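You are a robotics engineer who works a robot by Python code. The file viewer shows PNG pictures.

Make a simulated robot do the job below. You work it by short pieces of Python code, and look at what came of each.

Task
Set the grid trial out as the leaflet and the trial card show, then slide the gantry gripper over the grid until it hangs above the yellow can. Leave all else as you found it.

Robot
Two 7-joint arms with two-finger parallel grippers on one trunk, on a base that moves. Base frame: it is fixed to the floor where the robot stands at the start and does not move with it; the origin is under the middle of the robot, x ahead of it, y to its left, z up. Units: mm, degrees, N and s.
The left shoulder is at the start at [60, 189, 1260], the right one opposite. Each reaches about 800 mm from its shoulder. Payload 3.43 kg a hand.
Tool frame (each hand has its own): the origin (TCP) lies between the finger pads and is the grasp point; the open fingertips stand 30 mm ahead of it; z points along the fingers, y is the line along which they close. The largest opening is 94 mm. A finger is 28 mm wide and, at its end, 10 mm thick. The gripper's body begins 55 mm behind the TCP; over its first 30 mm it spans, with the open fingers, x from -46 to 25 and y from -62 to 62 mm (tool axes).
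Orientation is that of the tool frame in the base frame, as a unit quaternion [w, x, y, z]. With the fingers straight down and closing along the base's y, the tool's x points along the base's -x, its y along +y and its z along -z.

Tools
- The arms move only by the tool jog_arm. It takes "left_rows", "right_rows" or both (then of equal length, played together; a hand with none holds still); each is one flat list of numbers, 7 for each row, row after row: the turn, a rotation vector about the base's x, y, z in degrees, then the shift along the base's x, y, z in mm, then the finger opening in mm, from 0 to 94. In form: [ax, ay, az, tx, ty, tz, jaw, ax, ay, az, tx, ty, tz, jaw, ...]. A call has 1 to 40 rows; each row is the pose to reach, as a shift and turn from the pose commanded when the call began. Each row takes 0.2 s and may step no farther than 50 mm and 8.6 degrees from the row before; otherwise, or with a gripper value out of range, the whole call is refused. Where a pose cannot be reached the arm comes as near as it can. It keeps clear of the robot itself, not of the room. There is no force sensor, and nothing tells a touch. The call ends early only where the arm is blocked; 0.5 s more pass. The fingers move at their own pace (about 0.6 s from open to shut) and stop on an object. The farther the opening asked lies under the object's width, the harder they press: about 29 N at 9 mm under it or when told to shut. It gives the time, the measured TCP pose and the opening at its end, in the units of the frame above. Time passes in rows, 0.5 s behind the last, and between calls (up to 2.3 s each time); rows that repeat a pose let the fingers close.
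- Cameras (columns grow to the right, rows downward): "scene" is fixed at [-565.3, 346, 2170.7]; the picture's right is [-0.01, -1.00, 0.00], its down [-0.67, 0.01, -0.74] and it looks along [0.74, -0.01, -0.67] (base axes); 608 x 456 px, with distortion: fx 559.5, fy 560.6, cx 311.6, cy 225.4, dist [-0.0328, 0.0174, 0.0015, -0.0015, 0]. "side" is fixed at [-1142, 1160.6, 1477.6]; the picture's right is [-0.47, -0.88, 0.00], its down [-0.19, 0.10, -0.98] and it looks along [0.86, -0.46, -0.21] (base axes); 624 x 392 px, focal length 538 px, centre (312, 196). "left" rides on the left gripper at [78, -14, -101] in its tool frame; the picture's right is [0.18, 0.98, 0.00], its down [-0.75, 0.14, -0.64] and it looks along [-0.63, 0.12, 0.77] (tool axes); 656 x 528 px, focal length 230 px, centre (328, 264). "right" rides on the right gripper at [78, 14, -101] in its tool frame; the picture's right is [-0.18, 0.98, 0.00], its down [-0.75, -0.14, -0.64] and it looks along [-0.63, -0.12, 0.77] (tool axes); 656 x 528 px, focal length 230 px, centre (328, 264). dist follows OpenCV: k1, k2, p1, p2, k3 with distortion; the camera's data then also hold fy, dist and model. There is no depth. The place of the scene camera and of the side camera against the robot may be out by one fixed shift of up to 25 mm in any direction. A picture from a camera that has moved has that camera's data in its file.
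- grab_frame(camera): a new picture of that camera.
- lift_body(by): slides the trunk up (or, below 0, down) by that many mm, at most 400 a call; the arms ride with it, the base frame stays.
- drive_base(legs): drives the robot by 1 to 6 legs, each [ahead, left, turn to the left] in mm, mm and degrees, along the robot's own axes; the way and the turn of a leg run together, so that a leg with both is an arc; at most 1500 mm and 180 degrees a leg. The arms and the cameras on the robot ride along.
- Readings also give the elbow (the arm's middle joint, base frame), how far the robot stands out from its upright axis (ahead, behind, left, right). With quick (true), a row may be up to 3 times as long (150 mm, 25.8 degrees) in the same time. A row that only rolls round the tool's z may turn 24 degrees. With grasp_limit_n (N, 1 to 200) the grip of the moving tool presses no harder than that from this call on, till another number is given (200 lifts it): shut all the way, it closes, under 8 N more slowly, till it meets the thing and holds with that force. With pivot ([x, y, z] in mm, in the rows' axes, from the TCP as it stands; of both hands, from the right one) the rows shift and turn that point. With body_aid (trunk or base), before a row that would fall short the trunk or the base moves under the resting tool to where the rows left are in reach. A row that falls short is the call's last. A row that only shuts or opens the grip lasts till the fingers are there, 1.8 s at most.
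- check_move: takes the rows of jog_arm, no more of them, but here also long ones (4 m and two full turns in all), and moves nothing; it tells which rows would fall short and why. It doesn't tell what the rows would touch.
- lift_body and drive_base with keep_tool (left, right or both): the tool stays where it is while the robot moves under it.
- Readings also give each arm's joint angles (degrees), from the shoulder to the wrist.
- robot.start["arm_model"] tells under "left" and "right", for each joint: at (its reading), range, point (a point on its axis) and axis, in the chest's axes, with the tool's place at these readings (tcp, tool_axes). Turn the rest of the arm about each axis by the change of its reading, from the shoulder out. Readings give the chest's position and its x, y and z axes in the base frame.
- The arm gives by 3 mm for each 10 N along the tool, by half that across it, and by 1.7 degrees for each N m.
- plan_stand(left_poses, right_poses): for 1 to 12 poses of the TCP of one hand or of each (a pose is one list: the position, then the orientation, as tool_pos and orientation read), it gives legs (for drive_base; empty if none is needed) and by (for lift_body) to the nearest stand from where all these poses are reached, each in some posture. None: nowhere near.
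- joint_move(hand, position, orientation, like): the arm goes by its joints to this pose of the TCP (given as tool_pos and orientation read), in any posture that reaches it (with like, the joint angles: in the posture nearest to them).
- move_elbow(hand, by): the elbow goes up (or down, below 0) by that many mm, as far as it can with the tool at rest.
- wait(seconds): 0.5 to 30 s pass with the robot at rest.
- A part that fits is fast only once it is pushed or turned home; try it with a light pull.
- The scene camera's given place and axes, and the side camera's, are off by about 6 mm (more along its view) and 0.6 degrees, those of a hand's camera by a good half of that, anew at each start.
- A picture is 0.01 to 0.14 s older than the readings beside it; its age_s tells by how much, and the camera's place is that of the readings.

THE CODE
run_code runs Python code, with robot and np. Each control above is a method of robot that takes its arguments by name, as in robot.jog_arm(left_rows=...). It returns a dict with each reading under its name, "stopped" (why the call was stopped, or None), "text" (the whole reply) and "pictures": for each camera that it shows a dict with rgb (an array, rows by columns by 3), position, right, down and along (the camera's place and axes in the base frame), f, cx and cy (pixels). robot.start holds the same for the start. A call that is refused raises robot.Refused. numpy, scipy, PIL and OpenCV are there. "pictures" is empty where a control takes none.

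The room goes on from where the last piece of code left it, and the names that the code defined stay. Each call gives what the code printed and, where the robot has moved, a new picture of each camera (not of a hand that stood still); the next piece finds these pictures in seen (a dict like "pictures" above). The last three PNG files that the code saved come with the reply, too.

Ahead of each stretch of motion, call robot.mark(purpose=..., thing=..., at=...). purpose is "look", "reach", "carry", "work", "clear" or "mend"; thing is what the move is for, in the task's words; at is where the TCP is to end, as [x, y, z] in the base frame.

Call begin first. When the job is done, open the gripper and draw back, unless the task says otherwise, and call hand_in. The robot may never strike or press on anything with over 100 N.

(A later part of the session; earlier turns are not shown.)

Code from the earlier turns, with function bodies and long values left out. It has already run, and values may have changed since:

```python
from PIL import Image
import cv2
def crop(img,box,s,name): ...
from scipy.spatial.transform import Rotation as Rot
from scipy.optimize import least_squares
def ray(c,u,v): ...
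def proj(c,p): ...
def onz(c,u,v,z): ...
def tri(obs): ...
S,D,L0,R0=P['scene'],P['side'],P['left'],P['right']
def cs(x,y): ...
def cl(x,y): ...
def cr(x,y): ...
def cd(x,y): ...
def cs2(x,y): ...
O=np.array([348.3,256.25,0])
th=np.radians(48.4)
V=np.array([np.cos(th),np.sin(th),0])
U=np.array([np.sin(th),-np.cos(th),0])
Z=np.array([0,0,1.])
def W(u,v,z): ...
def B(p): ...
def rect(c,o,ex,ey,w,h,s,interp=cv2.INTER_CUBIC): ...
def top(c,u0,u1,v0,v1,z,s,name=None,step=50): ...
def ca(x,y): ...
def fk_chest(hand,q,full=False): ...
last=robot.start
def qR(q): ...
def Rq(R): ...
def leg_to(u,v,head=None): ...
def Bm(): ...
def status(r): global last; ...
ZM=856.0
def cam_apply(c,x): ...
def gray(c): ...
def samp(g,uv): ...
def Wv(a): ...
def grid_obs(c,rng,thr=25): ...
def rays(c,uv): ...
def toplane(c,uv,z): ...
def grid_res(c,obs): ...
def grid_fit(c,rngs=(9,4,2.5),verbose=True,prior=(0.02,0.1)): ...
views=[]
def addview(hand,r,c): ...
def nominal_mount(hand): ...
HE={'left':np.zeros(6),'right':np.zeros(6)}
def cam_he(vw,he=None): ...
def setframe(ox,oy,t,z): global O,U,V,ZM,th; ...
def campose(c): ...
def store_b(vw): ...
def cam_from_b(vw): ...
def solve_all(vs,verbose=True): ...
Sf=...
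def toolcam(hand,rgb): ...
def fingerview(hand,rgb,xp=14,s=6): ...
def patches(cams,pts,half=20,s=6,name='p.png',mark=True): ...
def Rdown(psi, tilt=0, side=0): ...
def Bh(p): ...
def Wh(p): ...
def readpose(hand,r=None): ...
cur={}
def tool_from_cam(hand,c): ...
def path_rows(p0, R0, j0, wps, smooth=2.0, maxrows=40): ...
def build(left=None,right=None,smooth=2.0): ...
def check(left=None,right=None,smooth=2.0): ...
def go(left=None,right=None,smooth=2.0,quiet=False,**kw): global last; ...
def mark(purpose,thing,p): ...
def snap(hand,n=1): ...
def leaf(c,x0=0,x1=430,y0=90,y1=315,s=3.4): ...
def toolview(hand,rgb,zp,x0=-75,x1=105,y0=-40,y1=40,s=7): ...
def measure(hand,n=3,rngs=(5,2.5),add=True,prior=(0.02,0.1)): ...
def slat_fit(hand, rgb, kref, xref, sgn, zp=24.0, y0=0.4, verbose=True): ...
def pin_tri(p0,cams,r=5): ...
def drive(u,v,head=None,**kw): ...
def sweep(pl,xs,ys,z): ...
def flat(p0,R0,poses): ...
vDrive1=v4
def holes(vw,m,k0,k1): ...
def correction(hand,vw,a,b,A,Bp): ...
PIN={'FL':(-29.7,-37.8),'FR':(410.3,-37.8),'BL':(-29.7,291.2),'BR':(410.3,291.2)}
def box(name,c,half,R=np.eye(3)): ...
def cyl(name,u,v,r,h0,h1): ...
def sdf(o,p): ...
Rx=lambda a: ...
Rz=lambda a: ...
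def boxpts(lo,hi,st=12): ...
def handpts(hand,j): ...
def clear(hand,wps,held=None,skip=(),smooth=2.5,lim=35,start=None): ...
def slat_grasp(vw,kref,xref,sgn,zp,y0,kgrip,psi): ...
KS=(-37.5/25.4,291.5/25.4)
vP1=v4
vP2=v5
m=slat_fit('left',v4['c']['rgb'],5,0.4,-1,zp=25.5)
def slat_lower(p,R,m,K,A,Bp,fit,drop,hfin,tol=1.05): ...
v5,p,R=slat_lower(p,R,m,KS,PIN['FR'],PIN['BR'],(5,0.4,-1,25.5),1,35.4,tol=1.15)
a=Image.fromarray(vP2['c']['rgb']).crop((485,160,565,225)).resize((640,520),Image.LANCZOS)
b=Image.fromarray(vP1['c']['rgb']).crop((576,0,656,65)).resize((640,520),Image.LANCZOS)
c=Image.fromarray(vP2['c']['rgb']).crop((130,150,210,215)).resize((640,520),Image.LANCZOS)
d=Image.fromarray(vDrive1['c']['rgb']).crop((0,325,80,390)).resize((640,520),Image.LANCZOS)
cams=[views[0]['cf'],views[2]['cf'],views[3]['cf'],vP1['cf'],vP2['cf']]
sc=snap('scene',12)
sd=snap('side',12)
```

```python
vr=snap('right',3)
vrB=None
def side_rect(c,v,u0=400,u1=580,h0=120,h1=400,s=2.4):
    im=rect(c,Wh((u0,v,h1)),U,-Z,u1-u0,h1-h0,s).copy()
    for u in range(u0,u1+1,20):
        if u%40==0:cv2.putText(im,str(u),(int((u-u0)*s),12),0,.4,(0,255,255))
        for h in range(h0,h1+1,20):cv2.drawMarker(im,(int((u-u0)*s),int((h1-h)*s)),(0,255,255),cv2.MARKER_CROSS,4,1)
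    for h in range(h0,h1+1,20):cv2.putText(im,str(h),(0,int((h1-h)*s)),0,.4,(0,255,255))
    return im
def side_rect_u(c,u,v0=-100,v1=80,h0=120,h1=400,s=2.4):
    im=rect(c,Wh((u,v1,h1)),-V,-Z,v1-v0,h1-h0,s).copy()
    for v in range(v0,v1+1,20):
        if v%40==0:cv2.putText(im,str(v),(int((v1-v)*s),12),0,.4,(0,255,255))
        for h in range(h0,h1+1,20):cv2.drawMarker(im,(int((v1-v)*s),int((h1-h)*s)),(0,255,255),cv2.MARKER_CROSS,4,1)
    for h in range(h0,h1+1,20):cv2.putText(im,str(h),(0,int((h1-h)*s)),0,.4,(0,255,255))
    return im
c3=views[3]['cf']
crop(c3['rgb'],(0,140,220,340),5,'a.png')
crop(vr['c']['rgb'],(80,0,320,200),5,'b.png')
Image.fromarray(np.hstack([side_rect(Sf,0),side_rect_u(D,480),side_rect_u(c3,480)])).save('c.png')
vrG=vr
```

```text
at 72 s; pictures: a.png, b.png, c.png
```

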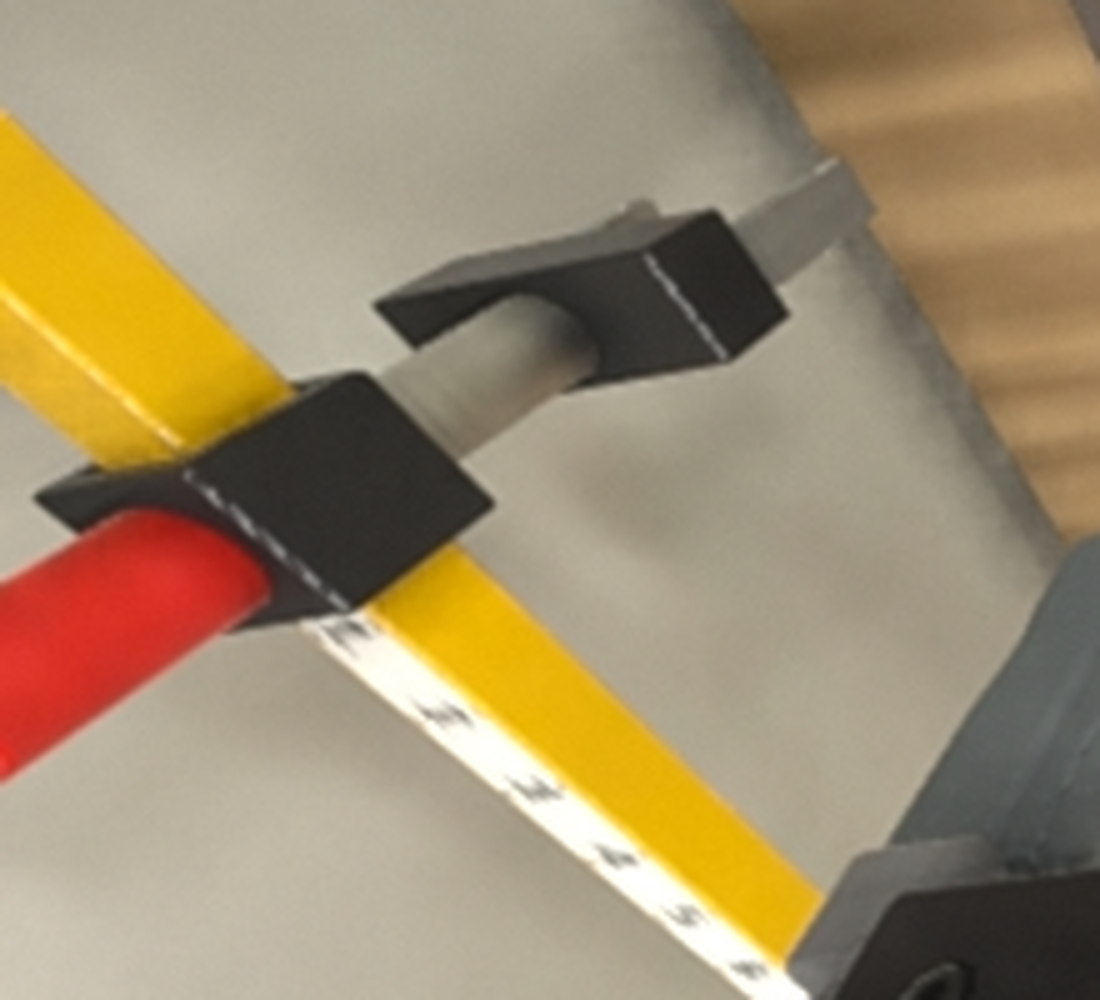

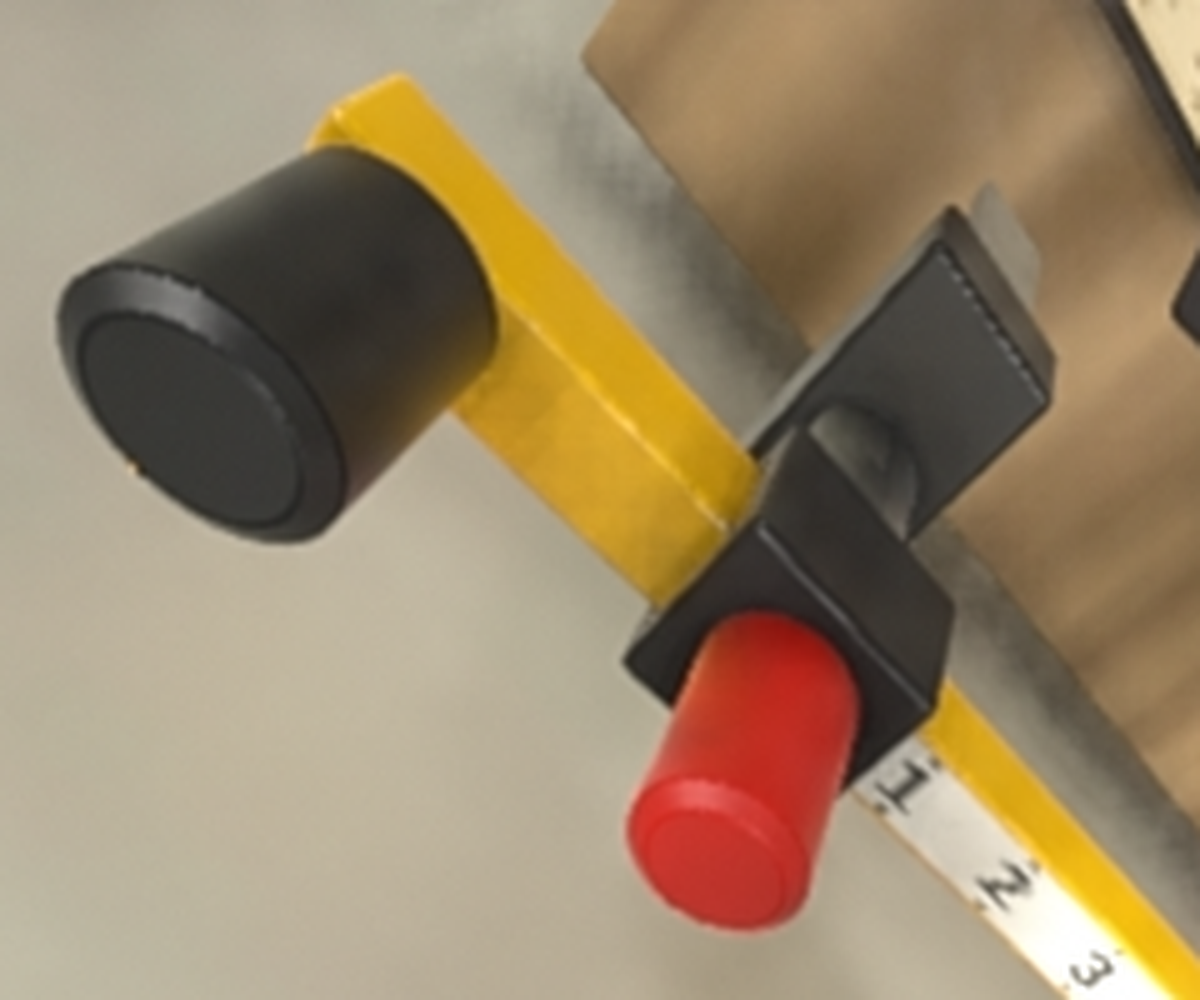

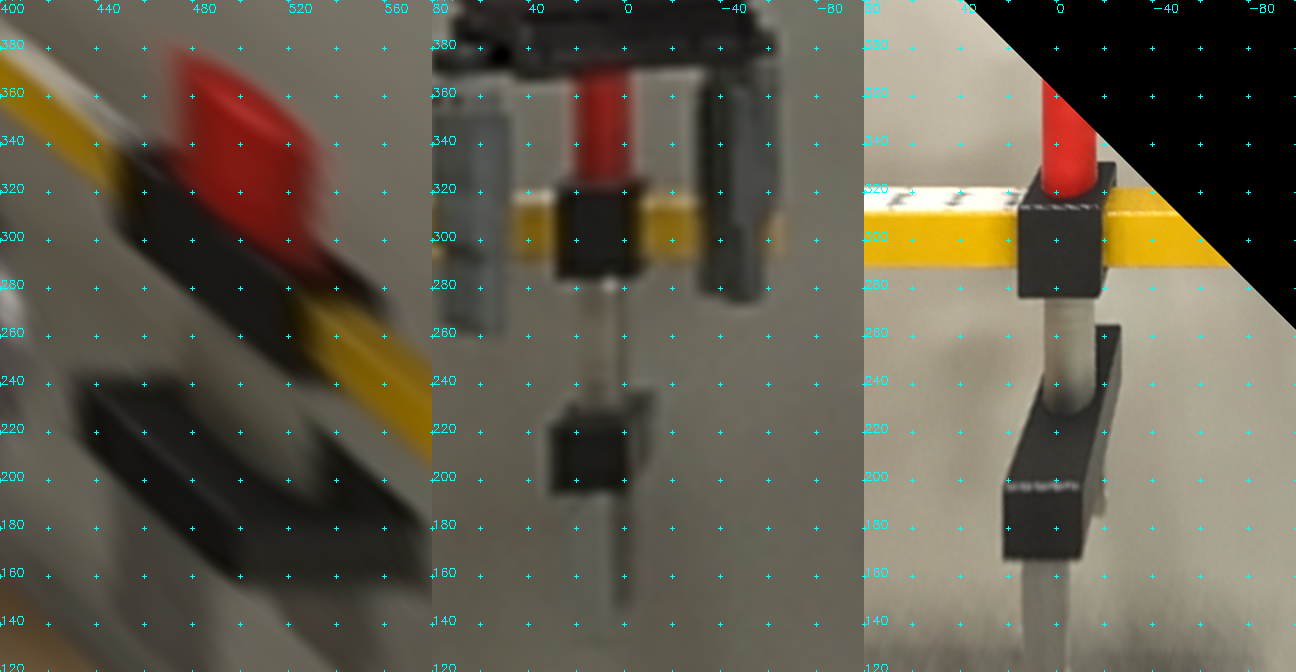

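```python
g3=lambda x,y:(c3,x/5,140+y/5);gG=lambda x,y:(vrG['cf'],80+x/5,y/5)
for k,o in {'blk top near-left':[g3(647,254),gG(938,243)],'blk top far-left':[g3(729,360),gG(1048,404)],'blk bot far-left':[g3(789,315),gG(1055,362)],'finger near':[g3(835,160),gG(991,182)],'finger far':[g3(876,211),gG(1039,256)],
 'car top near-left':[g3(186,470),gG(762,527)],'car top far-left':[g3(352,610),gG(929,716)],'car top near-right':[g3(33,498),gG(623,661)],'car bot near-left':[g3(360,371),gG(806,428)]}.items():
    p,e=tri(o);print(k,Bh(p),e)
vw=[v for v in views if v['hand']=='right']
print([Bh(v['pos']) for v in vw])
box('ggrip',(497,0,209),(46,16,16));box('gfing',(497,0,168),(40,9,28));cyl('gcol',497,0,11,220,285);box('gcar',(497,0,299),(18,18,19));box('garm',(497,185,299),(10,260,11));cyl('redknob',497,0,11,315,365);cyl('blackknob',497,-62,11,310,358)
def stand_test(u,v,left=(),right=()):
    x,y,h=last['robot x, y, heading'];d=B([x,y,0])[:2]-[u,v];d=np.r_[d,0]
    kw={}
    for hd,ps in (('left',left),('right',right)):
        if ps:kw[hd+'_poses']=[[float(a) for a in Wh(np.array(p)+d)]+Rq(Bm().T@R) for p,R in ps]
    print(robot.plan_stand(**kw)['text'][:300])
stand_test(100,-290,left=[((-456,-6,30),Rdown(150)),((-30,291,40),Rdown(135)),((-134,-44,30),Rdown(180)),((-30,-38,40),Rdown(135)),((-134,-44,120),Rdown(180)),((-30,-38,100),Rdown(135))])
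stand_test(100,-290,right=[((-138,79,30),Rdown(135)),((410,291,40),Rdown(60)),((-149,8,30),Rdown(45)),((410,-38,40),Rdown(45)),((410,-38,90),Rdown(45))])
```

```text
blk top near-left [461.91 -15.19 216.28] [0.7, 1.0]
blk top far-left [462.36  14.57 215.25] [0.2, 0.3]
blk bot far-left [462.29  14.9  187.96] [0.2, 0.2]
finger near [463.33  -9.59 133.1 ] [0.1, 0.1]
finger far [463.93   7.43 128.32] [0.3, 0.3]
car top near-left [484.53 -16.77 310.52] [0.2, 0.2]
car top far-left [486.12  17.32 309.25] [0.2, 0.2]
car top near-right [517.33 -17.45 311.14] [0.7, 0.7]
car bot near-left [483.3  -17.26 274.  ] [0.1, 0.1]
[array([ 246.3 , -335.23,  388.3 ]), array([216.11,  -5.83, 389.5 ]), array([371.16, -50.58, 388.5 ]), array([371.09, -51.85, 388.2 ])]
legs: []
by: -100.0
legs: [[0.0, 75.0, 0.0]]
by: -100.0
at 72 s; pictures: scene, side
```

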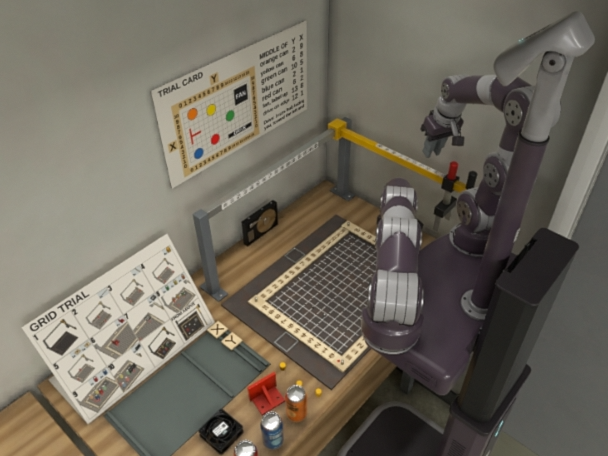

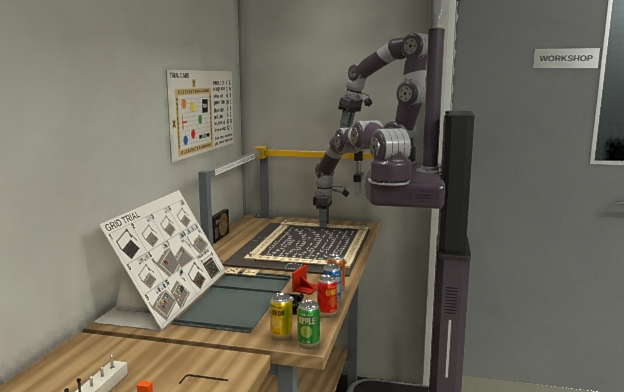

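```python
box('ggrip',(501,0,202),(39,15,14));box('gfing',(501,0,159),(38,9,29));cyl('gcol',501,0,11,216,276);box('gcar',(501,0,292),(17,17,19));box('garm',(501,182,294),(10,260,11));cyl('redknob',501,0,11,310,364);cyl('blackknob',501,-62,11,305,355)
def vtest(u,v,left=None,right=None):
    x,y,h=last['robot x, y, heading'];d=np.r_[B([x,y,0])[:2]-[u,v],0]
    n=max(len(a) for a in (left,right) if a);kw={}
    for hd,ps in (('left',left),('right',right)):
        if ps:
            ps=list(ps)+[ps[-1]]*(n-len(ps))
            kw[hd+'_rows']=flat(cur[hd][0],cur[hd][1],[(np.array(p)+d,R,30) for p,R in ps])
    print((u,v),robot.check_move(**kw)['text'][:700])
for st in ((100,-290),(80,-300),(70,-310)):
    vtest(*st,left=[((300,100,100),Rdown(90)),((-200,120,150),Rdown(130)),((-456,-6,150),Rdown(150)),((-456,-6,28),Rdown(150)),((-456,-6,150),Rdown(150)),((-30,291,75),Rdown(120)),((-30,291,40),Rdown(120)),((-134,-44,120),Rdown(180)),((-134,-44,28),Rdown(180)),((-134,-44,90),Rdown(180)),((-30,-38,90),Rdown(135)),((-30,-38,40),Rdown(135))])
    vtest(*st,left=[((300,100,100),Rdown(90)),((-200,120,150),Rdown(130)),((-456,-6,150),Rdown(150))],right=[((400,-10,430),Rdown(65,15))]*3+[((200,100,250),Rdown(90)),((-138,79,100),Rdown(135)),((-138,79,28),Rdown(135)),((-138,79,100),Rdown(135)),((410,291,75),Rdown(60)),((410,291,40),Rdown(60)),((-149,8,120),Rdown(45)),((-149,8,28),Rdown(45)),((-149,8,90),Rdown(45)),((410,-38,75),Rdown(35)),((410,-38,40),Rdown(35))])
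```

```text
(100, -290) every row is in reach
(100, -290) every row is in reach
(80, -300) every row is in reach
(80, -300) every row is in reach
(70, -310) every row is in reach
(70, -310) every row is in reach
at 72 s; pictures: scene, side
```

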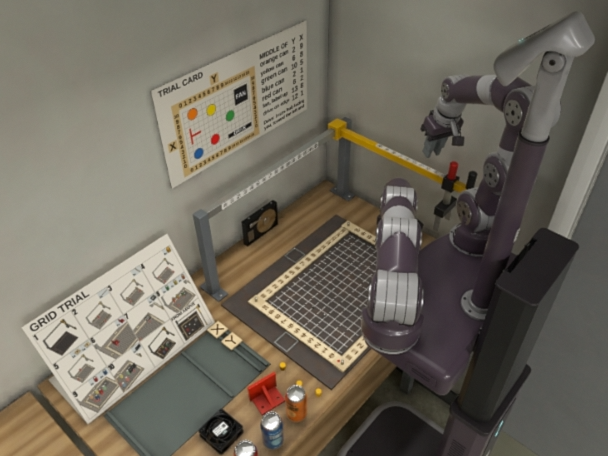

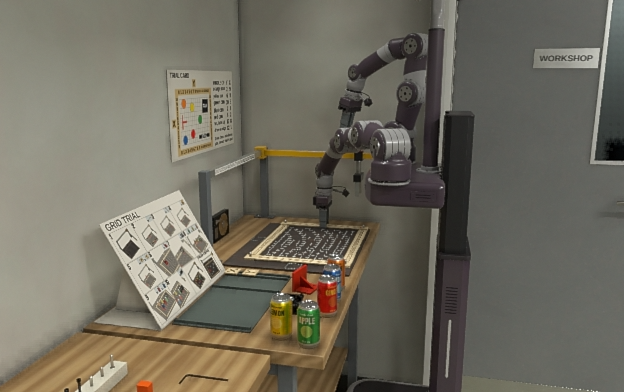

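```python
p=cur['left'][0]
mark('clear','last short slat',p+[0,0,30])
go([(None,None,45)],smooth=0.5,quiet=True)
Lw=[(p+[0,0,32],None,None,25),((280,130,105),Rdown(92),None,44),((-200,100,150),Rdown(135),32,44),((-405,51,160),Rdown(150),32,40)]
clear('left',Lw);check(Lw)
mark('reach','yellow cap',(-456,-6,160))
go(Lw,smooth=2.5)
drive(90,-292)
vE=snap('left',3);print(cur['left'][0],tool_from_cam('left',vE['cf'])[0])
vr=measure('right',3,rngs=(5,2.5))
```

```text
rows 24 clearances {('hand', 'ggrip'): (20.3, 2), ('hand', 'gfing'): (18.6, 1)}
23 every row is in reach
stopped None t 79.1 robot [ 142.99 -238.64] 48.5 chest z 1260.8
left [-407.87   48.65 1017.9 ] psi 150.08 z [  -0.2    0.2 -100. ] w 32.7 [58.0, 35.6, 26.1, 86.1, -0.1, 31.9, 2.1]
right [ 446.25   45.18 1286.1 ] psi 65.02 z [ 10.5  23.1 -96.7] w 20.0 [29.2, -18.8, 2.8, 132.3, 1.6, 49.1, -5.2]
left rows 24 read-cmd [-2.87 -2.35  1.5 ]
stopped None t 80.8 robot [  90.11 -285.87] 48.5 chest z 1260.1
left [-459.77   -4.52 1018.2 ] psi 150.18 z [  -0.2    0.4 -100. ] w 32.7 [57.9, 35.5, 26.2, 86.2, 0.0, 31.8, 2.2]
right [ 392.86   -9.32 1286.1 ] psi 65.13 z [ 10.5  23.1 -96.7] w 20.0 [29.3, -18.8, 2.9, 132.3, 1.7, 49.0, -5.3]
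[-460.54   -3.79  160.31] [-460.32   -4.27  161.55]
n 650 mad 0.05 dB [-4.12 -1.66  1.24] rotB [ 0.17  0.02 -0.01]
vision TCP [389.5  -11.07 430.94] vis-cmd [-3.35 -1.6   1.3 ] rot vis-cmd [-0.11  0.17  0.04] rot vis-read [ 0.13 -0.05  0.03]
at 81 s; pictures: scene, right, left, side
```

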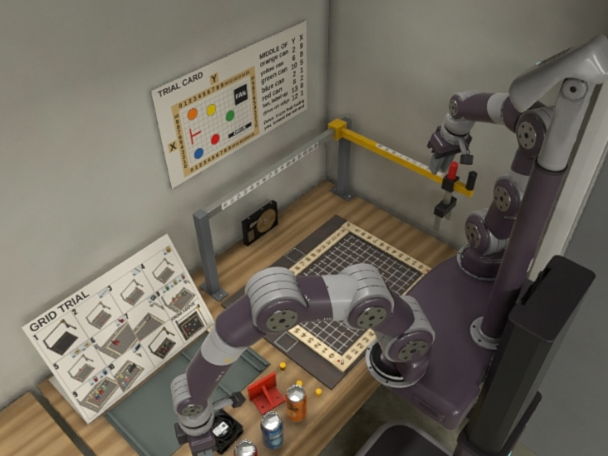

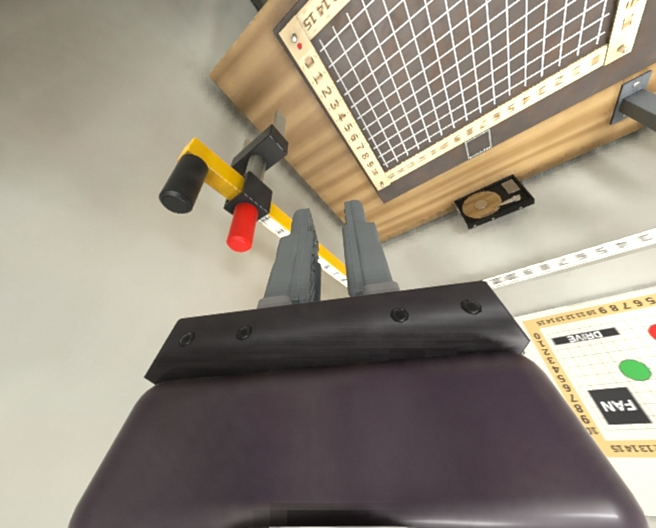

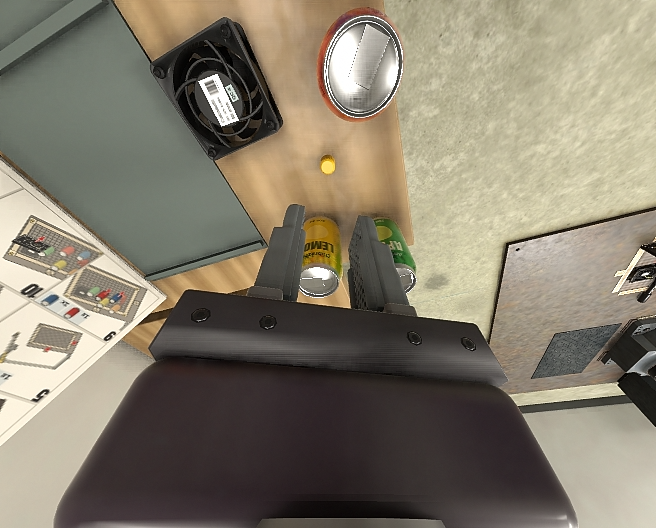

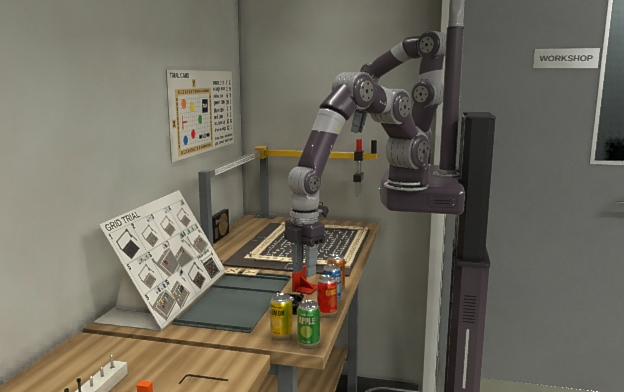

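```python
cur['right']=(vr['tp'].copy(),cur['right'][1],20)
solve_all([v for v in views],verbose=True)
Rw=[((250,50,300),Rdown(85,4),30,44),((-110,79,110),Rdown(132),32,44),((-137.8,78.6,70),Rdown(135),32,25)]
clear('right',Rw+[((-137.8,78.6,29),None,None)]);check(None,Rw)
mark('reach','yellow cap',(-137.8,78.6,29))
go(None,Rw,smooth=2.5)
vq=snap('right',4);print(tool_from_cam('right',vq['cf'])[0])
def cap_sil(c,rgb,c0,axis,Hc=16.5,rad=8.0,r=22,name=None,free=(0,1),verbose=True):
    # fit a cylinder's outline; c0 = centre of top face, axis points from top to bottom (camera's frame)
    a=np.linspace(0,2*np.pi,90,endpoint=False);e1=np.cross(axis,[0,1,0.]);e1/=np.linalg.norm(e1);e2=np.cross(axis,e1)
    ring=np.cos(a)[:,None]*e1+np.sin(a)[:,None]*e2
    def pts(c0,Hc):return np.vstack([c0+ring*(rad-1.3),c0+ring*rad+1.3*axis,c0+ring*rad+Hc*axis])
    uv=proj(c,pts(c0,Hc));x0,y0=np.floor(uv.min(0)-10).astype(int);x1,y1=np.ceil(uv.max(0)+10).astype(int);x0=max(x0,0);y0=max(y0,0)
    K=8;im=cv2.resize(rgb[y0:y1,x0:x1],None,fx=K,fy=K,interpolation=cv2.INTER_CUBIC);f=im.astype(float)
    sat=1-f[...,2]/(f[...,0]+1);mask=(sat>SATT)&(f[...,0]>35)&(f[...,1]>0.55*f[...,0])
    n,lab,st,ce=cv2.connectedComponentsWithStats(mask.astype(np.uint8));k=1+np.argmax(st[1:,4])
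    mp=np.argwhere(lab==k)[:,::-1]/K+[x0+.5/K,y0+.5/K]
    dirs=np.stack([np.cos(a),np.sin(a)],1);sup=(cv2.convexHull(mp.astype(np.float32))[:,0]@dirs.T).max(0)
    def un(q):
        z=np.r_[c0,Hc].astype(float);z[list(free)]=q[:-1];return z
    fn=lambda q:(proj(c,pts(un(q)[:3],un(q)[3]))@dirs.T).max(0)+q[-1]-sup
    q=least_squares(fn,np.r_[np.r_[c0,Hc][list(free)],0],loss='soft_l1',f_scale=0.3).x;z=un(q)
    if verbose:print('cap fit',z,'grow px %.2f rms %.2f'%(q[-1],np.std(fn(q))))
    im=im.copy()
    for P_ in proj(c,pts(z[:3],z[3])):cv2.circle(im,tuple(((P_-[x0,y0])*K).astype(int)),1,(0,255,255),-1)
    cs_,_=cv2.findContours((lab==k).astype(np.uint8),cv2.RETR_EXTERNAL,cv2.CHAIN_APPROX_NONE);cv2.drawContours(im,cs_,-1,(255,0,255),1)
    if name:Image.fromarray(im).save(name)
    return z
SATT=0.66
def bcam(c):
    c2=dict(c);c2['position']=Bh(c['position'])
    for k in ('right','down','along'):c2[k]=Bm()@np.array(c[k])
    return c2
DN=np.array([0,0,-1.])
z1=cap_sil(bcam(vP2['cf']),vP2['c']['rgb'],np.array([-137.8,78.6,11.5]),DN,free=(0,1,3),name='b.png')
z1=cap_sil(bcam(vP1['cf']),vP1['c']['rgb'],np.array([-137.8,78.6,11.5]),DN,free=(0,1,3))
z1=cap_sil(bcam(vq['cf']),vq['c']['rgb'],np.array([-137.8,78.6,11.5]),DN,free=(0,1,3),name='a.png')
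```

```text
[348.43 254.    48.4  859.2 ] {'left': array([ 2.21, -0.51, -3.55, -0.1 , -0.19,  0.02]), 'right': array([-2.38, -1.98, -1.87, -0.12, -0.21, -0.02])}
[[ 0.15 -0.16 -0.04 -0.04 -0.07  0.07]
 [ 0.27 -0.08  1.01 -0.03 -0.01 -0.  ]
 [ 0.07 -0.22 -1.63 -0.08  0.03  0.01]
 [-0.38 -0.4  -0.05  0.01 -0.01 -0.01]
 [-1.44 -0.08  0.04  0.05  0.   -0.  ]
 [ 0.05 -0.27 -0.39 -0.06 -0.03  0.07]
 [ 0.11 -0.19  0.13  0.04  0.02 -0.01]
 [-0.62  0.69  0.02 -0.11 -0.01 -0.04]
 [-0.28  0.19 -0.72 -0.05  0.1  -0.02]
 [-0.12 -0.4   0.11  0.07 -0.1   0.03]
 [ 0.23  0.69 -0.96 -0.12  0.04 -0.  ]
 [ 0.25  0.22 -1.21 -0.08 -0.04 -0.05]
 [-0.18  0.38  0.39  0.01  0.05  0.01]
 [ 0.53 -0.19  0.8   0.06 -0.01 -0.03]
 [-0.51  0.02  0.49  0.01  0.01  0.08]
 [ 1.63 -0.15 -0.19 -0.07  0.09 -0.04]
 [ 0.16  0.36  0.92 -0.    0.03 -0.03]
 [-1.04 -0.44  0.77  0.06 -0.07 -0.  ]
 [-0.02 -0.17  0.24  0.01 -0.05 -0.02]
 [ 3.48  0.92 -1.2  -0.14 -0.    0.01]]
rows 20 clearances {('hand', 'bracket'): (10.1, 19)}
18 every row is in reach
stopped None t 85.7 robot [  90.43 -285.98] 48.5 chest z 1264.8
left [-460.24   -4.75 1018.5 ] psi 150.24 z [  -0.4    0.2 -100. ] w 32.7 [57.8, 35.7, 26.4, 86.3, -0.1, 31.3, 2.3]
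right [-131.72   82.05  924.6 ] psi 135.08 z [   0.4   -0.4 -100. ] w 31.1 [-52.7, 70.4, 7.9, 61.8, 0.3, 40.2, 7.6]
right rows 19 read-cmd [ 6.08  3.45 -4.6 ]
[-132.75   81.56   65.43]
cap fit [-138.13   79.27   11.5    17.85] grow px -0.04 rms 0.21
cap fit [-138.3    79.31   11.5    17.99] grow px 0.01 rms 0.22
cap fit [-138.97   78.21   11.5    16.34] grow px -0.38 rms 0.23
at 86 s; pictures: scene, right, side, b.png, a.png
```

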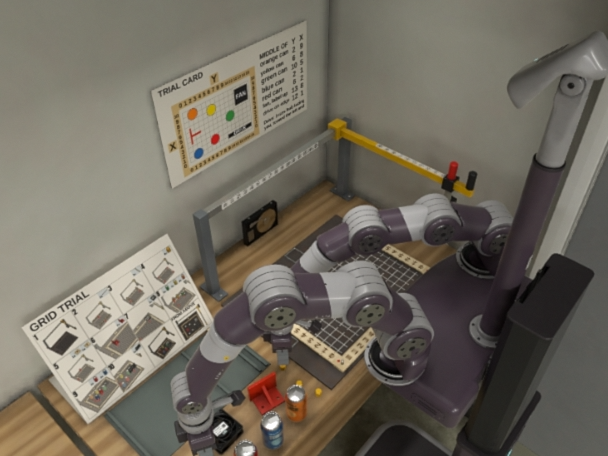

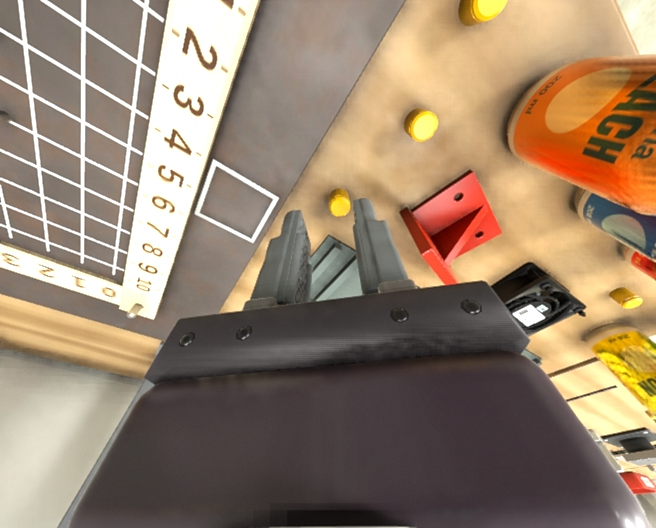

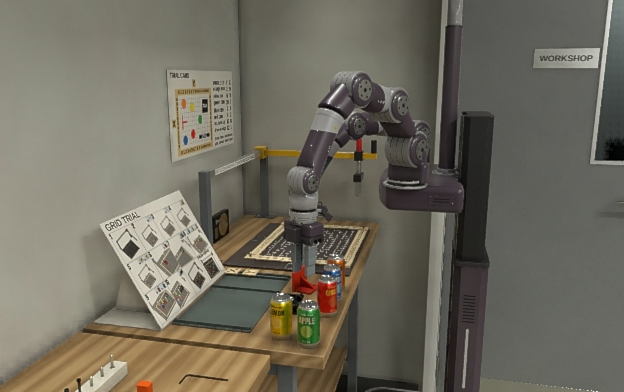

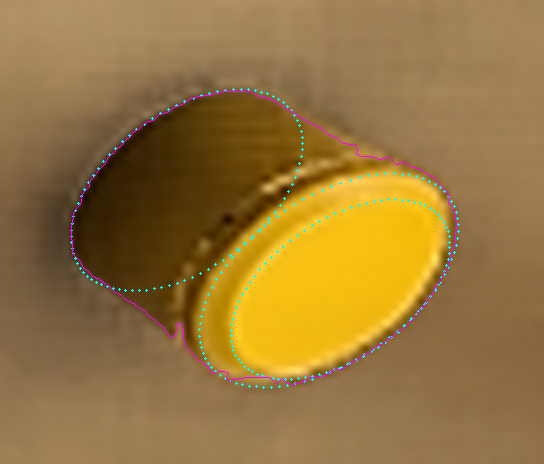

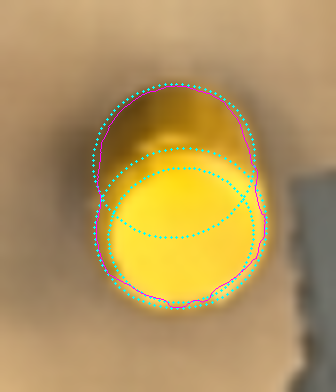

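```python
def solve_all(vs,verbose=True):
    def res(x):
        setframe(*x[:3],856.4);out=[]
        for vw in vs:
            he=x[4:10] if vw['hand']=='left' else x[10:16]
            p,A=campose(cam_he(vw,he));w=vw.get('w',1)
            out+=list(w*(B(p)-[0,0,ZM]-vw['pb'])/0.6)+list(w*np.degrees(Rot.from_matrix(Bm()@A@vw['Ab'].T).as_rotvec())/0.1)
        return np.r_[out,x[4:16]/np.array([3,3,3,.35,.35,.35]*2)]
    x=least_squares(res,np.r_[O[:2],np.degrees(th),ZM,HE['left'],HE['right']],loss='soft_l1').x
    res(x);HE['left']=x[4:10];HE['right']=x[10:16]
    for vw in vs:vw['cf']=cam_from_b(vw)
    print(x[:3],HE)
solve_all(views)
vq=measure('right',4,rngs=(4,2.5))
cur['right']=(vq['tp'].copy(),cur['right'][1],32)
for vw in (vP1,vP2,vq):z1=cap_sil(bcam(vw['cf']),vw['c']['rgb'],np.array([-137.8,78.6,11.5]),DN,free=(0,1,3))
Image.fromarray(fingerview('right',vq['c']['rgb'])).save('a.png')
patches([vq['cf'],views[2]['cf'],vP1['cf']],[(-138,79,11.5),(-149,8.3,11.5),(-134.3,-44.5,11.5)],name='b.png',half=15,s=10)
```

```text
[348.43 254.    48.4 ] {'left': array([ 2.22, -0.51, -0.76, -0.1 , -0.19,  0.02]), 'right': array([-2.37, -1.99,  0.9 , -0.12, -0.21, -0.02])}
n 127 mad 0.03 dB [ 0.38  0.57 -0.39] rotB [ 0.09 -0.06  0.13]
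vision TCP [-132.42   82.24   67.92] vis-cmd [ 5.38  3.64 -2.08] rot vis-cmd [-0.36 -0.24 -0.01] rot vis-read [-0.13 -0.01 -0.09]
cap fit [-138.3    79.31   11.5    17.99] grow px 0.01 rms 0.22
cap fit [-138.13   79.27   11.5    17.85] grow px -0.04 rms 0.21
cap fit [-138.36   78.82   11.5    16.56] grow px -0.52 rms 0.22
at 86 s; pictures: a.png, b.png
```

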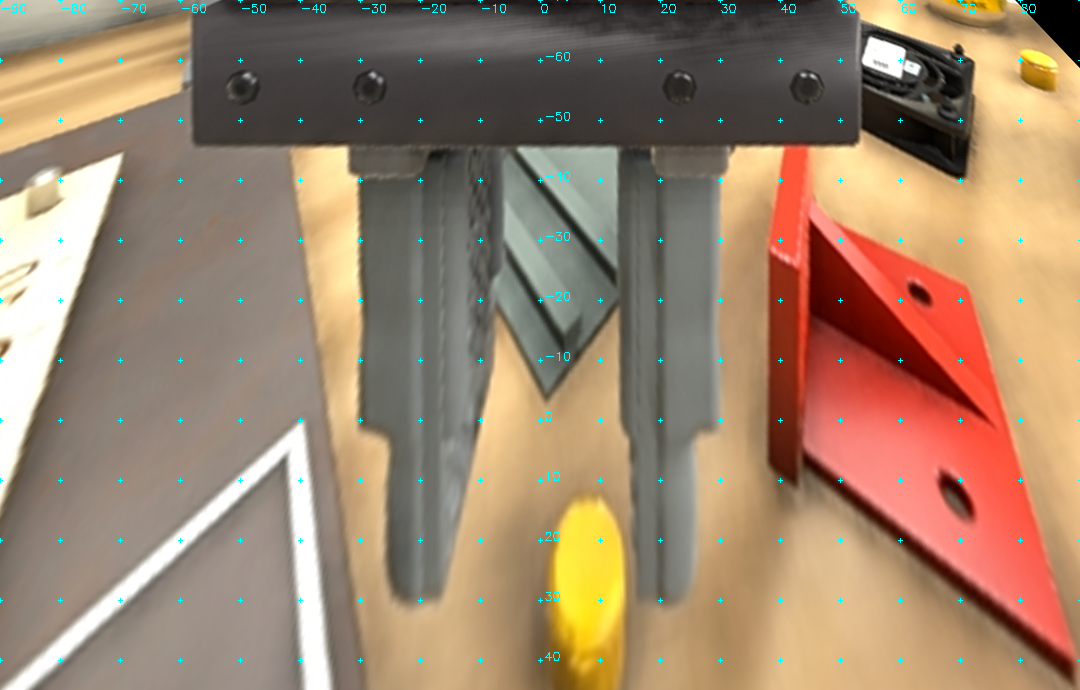

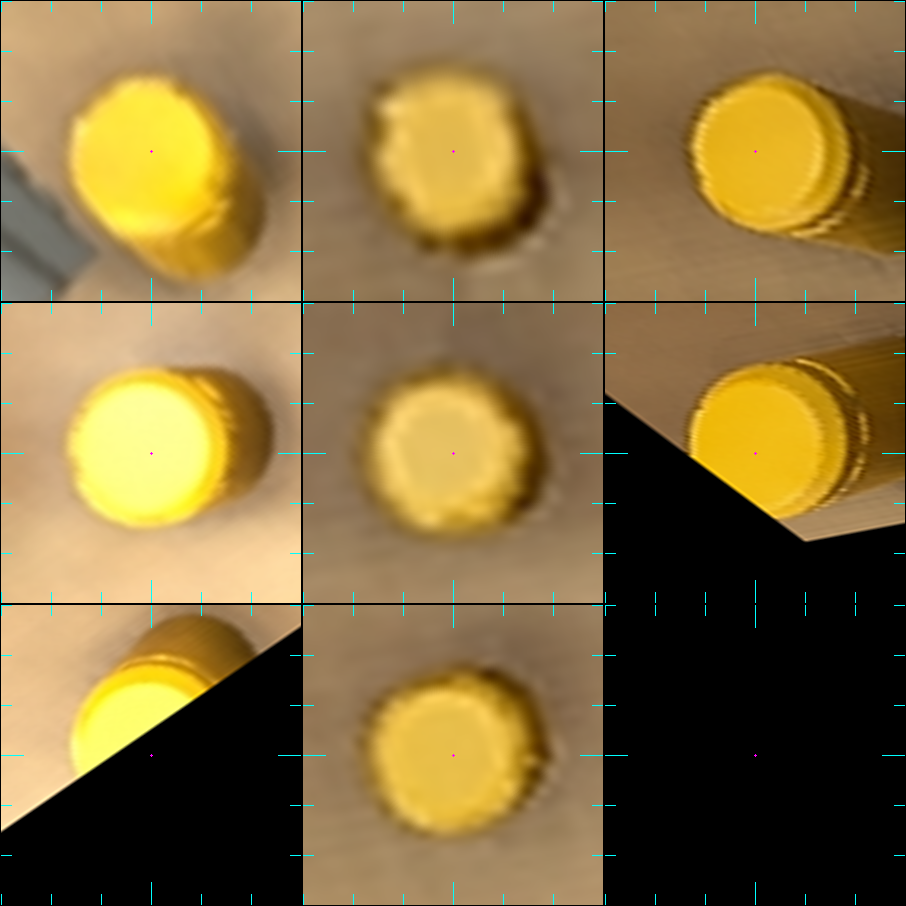

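```python
pc=np.array([-138.3,79.1,29.0])
go(None,[(pc+[0,0,20],Rdown(135),30,20),(pc,None,30,12)],smooth=1.5,quiet=True)
v1=measure('right',3,rngs=(3,2.5),add=False)
go(None,[(None,None,4)],smooth=0.5)
v2=measure('right',3,rngs=(3,2.5),add=False)
print('cap in tool',v1['tR'].T@([-138.3,79.1,11.6]-v1['tp']),v2['tR'].T@([-138.3,79.1,11.6]-v2['tp']))
def capview(hand,vs,zp,name):Image.fromarray(np.hstack([toolview(hand,v['c']['rgb'],zp,-20,30,-20,20,12) for v in vs])).save(name)
capview('right',[v1,v2],17.4,'a.png')
```

```text
n 66 mad 0.02 dB [0.1  1.3  0.14] rotB [-0.01 -0.06 -0.05]
vision TCP [-138.92   78.16   29.7 ] vis-cmd [-0.62 -0.94  0.7 ] rot vis-cmd [-0.37 -0.29  0.  ] rot vis-read [-0.13 -0.07 -0.08]
stopped None t 88.1 robot [  90.51 -285.91] 48.5 chest z 1264.8
left [-460.38   -4.74 1018.5 ] psi 150.24 z [  -0.4    0.2 -100. ] w 32.7 [57.8, 35.7, 26.4, 86.3, -0.1, 31.3, 2.3]
right [-136.88   78.53  885.1 ] psi 135.00 z [   0.8   -0.8 -100. ] w 14.9 [-53.4, 77.6, 7.1, 55.7, 0.4, 40.0, 8.3]
right rows 2 read-cmd [ 1.42 -0.57 -0.3 ]
n 66 mad 0.03 dB [ 1.02  0.46 -0.11] rotB [ 0.08  0.05 -0.04]
vision TCP [-138.07   78.03   29.47] vis-cmd [ 0.23 -1.07  0.47] rot vis-cmd [-0.5  -0.33 -0.01] rot vis-read [-0.03  0.11 -0.01]
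cap in tool [-0.37 -1.12 18.1 ] [-1.11 -0.63 17.86]
at 88 s; pictures: scene, right, side, a.png
```

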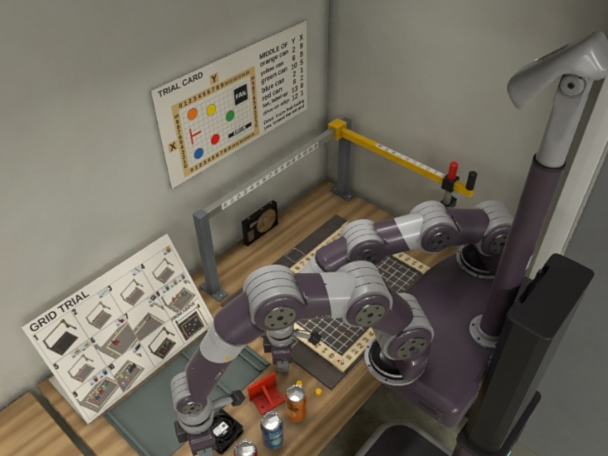

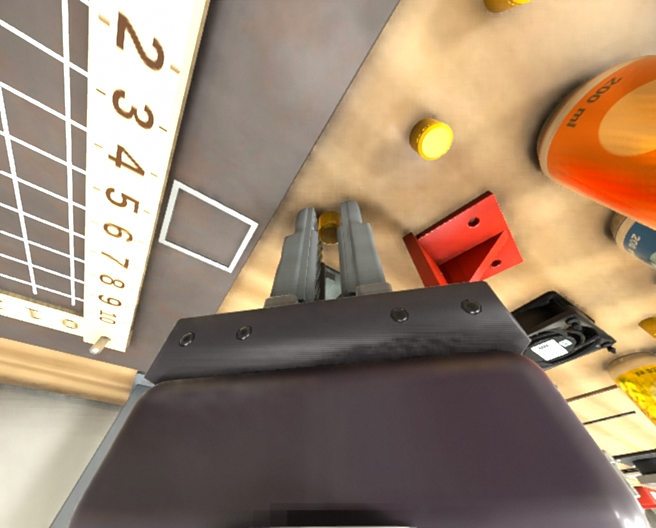

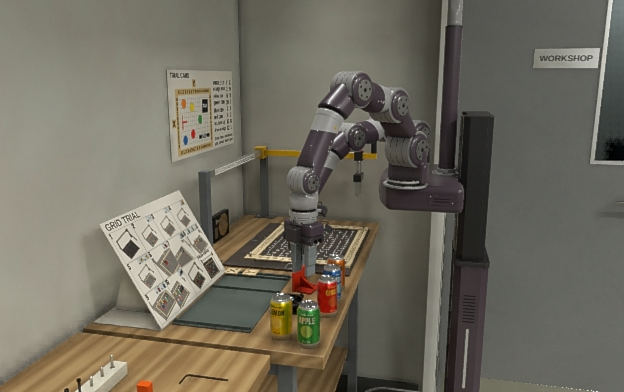

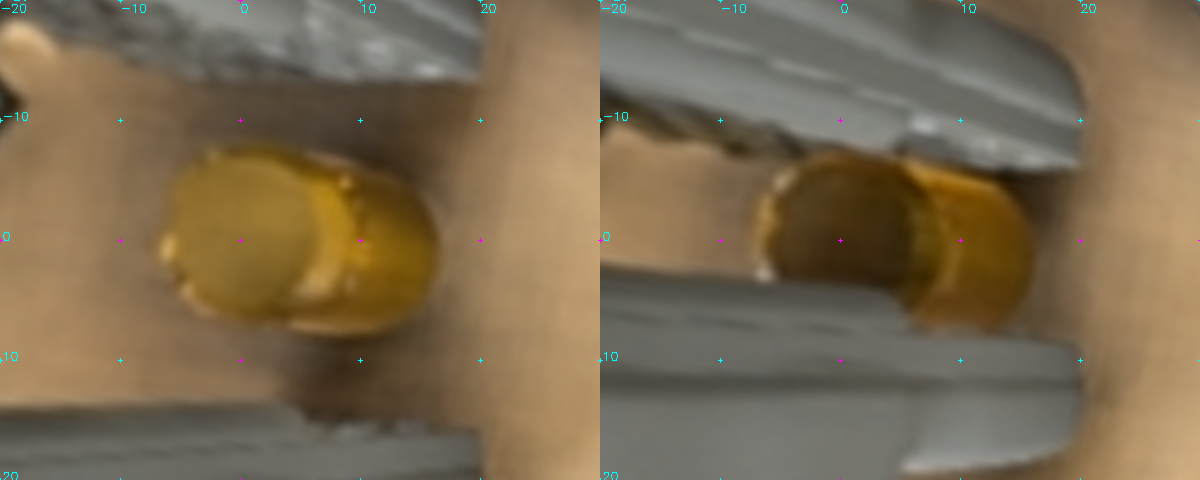

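```python
CAP={'right':np.array([-0.7,-0.3,35.7])}
Rt=Rdown(55);tg=np.array([*PIN['BR'],35])-Rt@CAP['right']
Rw=[(pc+[0,0,30],None,None,25),((0,130,105),Rdown(120),None,44),(tg+[-40,-18,18],Rdown(58),None,44),(tg,Rt,None,20)]
clear('right',Rw)
mark('carry','yellow cap',tg-[0,0,26])
go(None,Rw,smooth=2.5)
v3=measure('right',4,rngs=(5,2.5),add=False)
print('cap bottom',v3['tp']+v3['tR']@CAP['right'])
patches([v3['cf']],[(*PIN['BR'],20.5),(*PIN['BR'],9.7)],name='a.png',half=15,s=14)
capview('right',[v2,v3],18,'b.png')
```

```text
rows 19 clearances {('hand', 'bracket'): (22.2, 1), ('hand', 'pinBR'): (19.7, 19)}
stopped None t 92.3 robot [  90.51 -285.91] 48.5 chest z 1264.5
left [-459.95   -4.76 1018.6 ] psi 150.24 z [  -0.4    0.2 -100. ] w 32.7 [58.0, 35.9, 26.4, 86.0, 0.0, 31.4, 2.0]
right [411.77 289.87 927.6 ] psi 55.49 z [  -0.1   -0.4 -100. ] w 14.9 [14.7, 74.5, 6.7, 53.1, 0.1, 46.1, 20.0]
right rows 19 read-cmd [ 2.12 -0.93  0.5 ]
n 36 mad 0.01 dB [-0.19  0.5  -0.26] rotB [-0.16  0.08 -0.05]
vision TCP [410.35 290.24  71.1 ] vis-cmd [ 0.69 -0.56  0.4 ] rot vis-cmd [-0.5   0.17  0.38] rot vis-read [-0.25  0.1  -0.12]
cap bottom [410.89 290.33  35.39]
at 92 s; pictures: scene, right, side, a.png, b.png
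```

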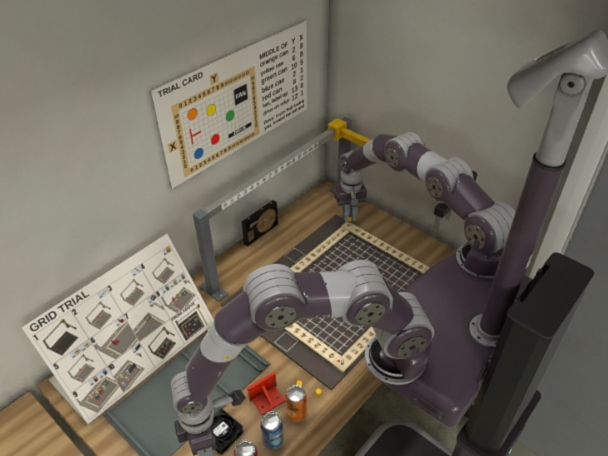

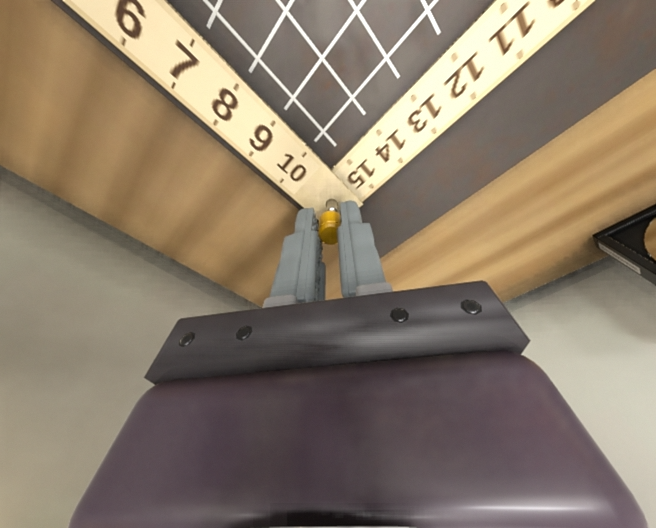

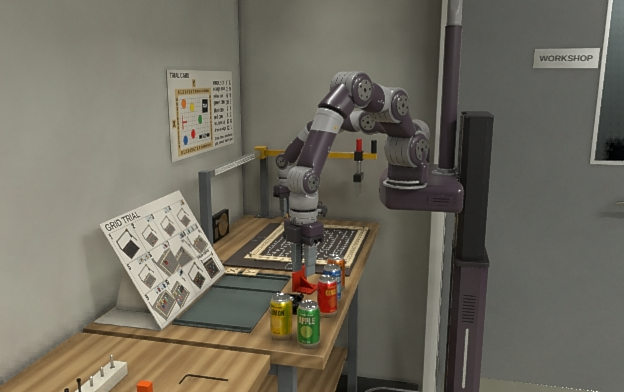

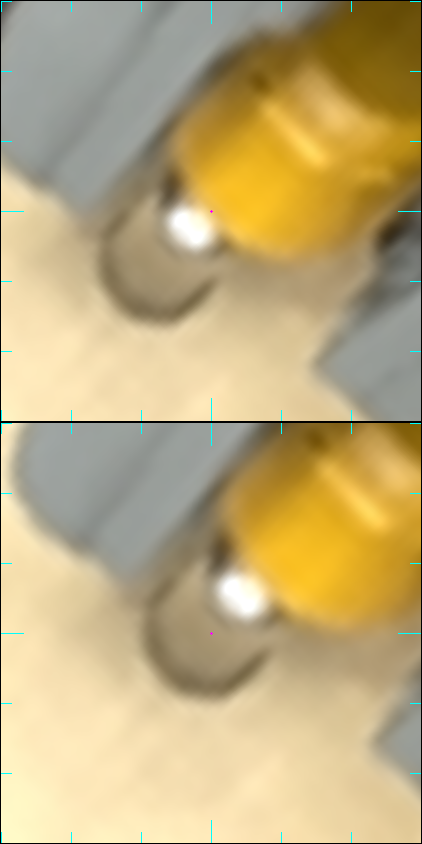

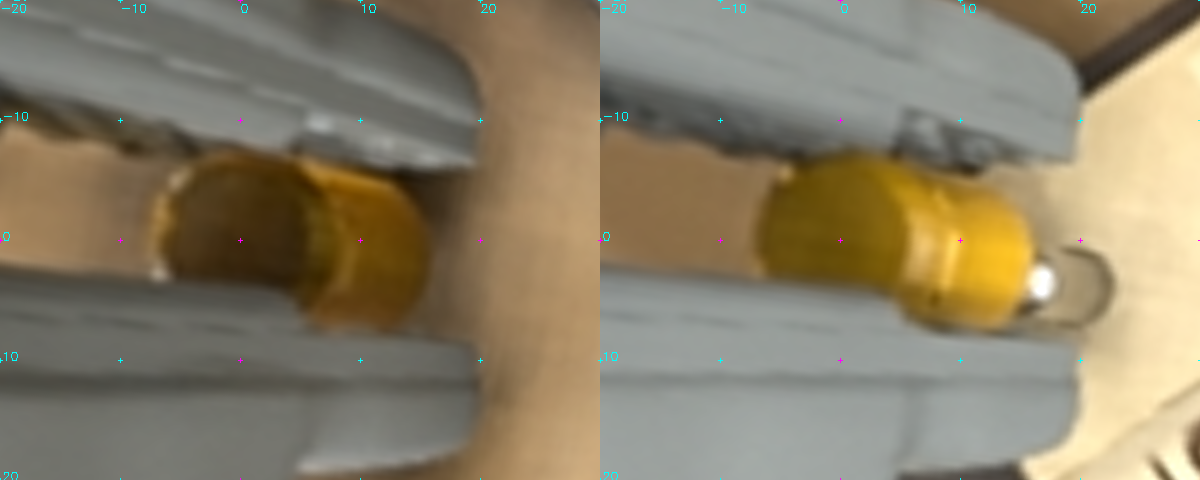

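```python
def capbottom(hand,n=3):
    vw=snap(hand,n);vw['cf'],vw['x'],vw['obs']=grid_fit(vw['cf'],rngs=(4,2.5),verbose=False,prior=(0.03,0.3));store_b(vw)
    vw['tp'],vw['tR']=tool_from_cam(hand,vw['cf']);b=vw['tp']+vw['tR']@CAP[hand]
    print('n',len(vw['obs']),'cap bottom',b,'vis-cmd',vw['tp']-cur[hand][0],'read-cmd',readpose(hand)[0]-cur[hand][0]);return vw,b
def arm(hand,w,**kw):return go(w,None,**kw) if hand=='left' else go(None,w,**kw)
def cap_press(hand,b,pin,over=5.0):
    p=cur[hand][0]+np.r_[np.array(pin)-b[:2],23.5-b[2]]
    arm(hand,[(p,None,None,8)],smooth=0.5,quiet=True)
    vw,b=capbottom(hand);e=np.array(pin)-b[:2];z0=cur[hand][0][2]-b[2]
    if np.linalg.norm(e)>1.3:print('off',e);return vw,b,z0
    mark('work','yellow cap',vw['tp']-[0,0,14])
    p=cur[hand][0]+np.r_[0.8*e,0]
    arm(hand,[(p-[0,0,1],None,None,3),(p-[0,0,6],None,None,3),(np.r_[p[:2],z0+9.7-over],None,None,4.5)],smooth=0.5,quiet=True)
    vw,b=capbottom(hand);return vw,b,z0
v4,b,z0=cap_press('right',v3['tp']+v3['tR']@CAP['right'],(410.0,291.0))
capview('right',[v3,v4],18,'b.png')
```

```text
n 36 cap bottom [409.35 291.31  24.19] vis-cmd [ 0.05 -0.29  1.09] read-cmd [ 1.67 -1.45 -0.41]
right rows 6 read-cmd [ 1.69 -0.46  6.58]
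n 36 cap bottom [410.23 291.49  10.58] vis-cmd [0.37 0.   6.97] read-cmd [ 1.69 -0.46  6.58]
at 95 s; pictures: scene, right, side, b.png
```

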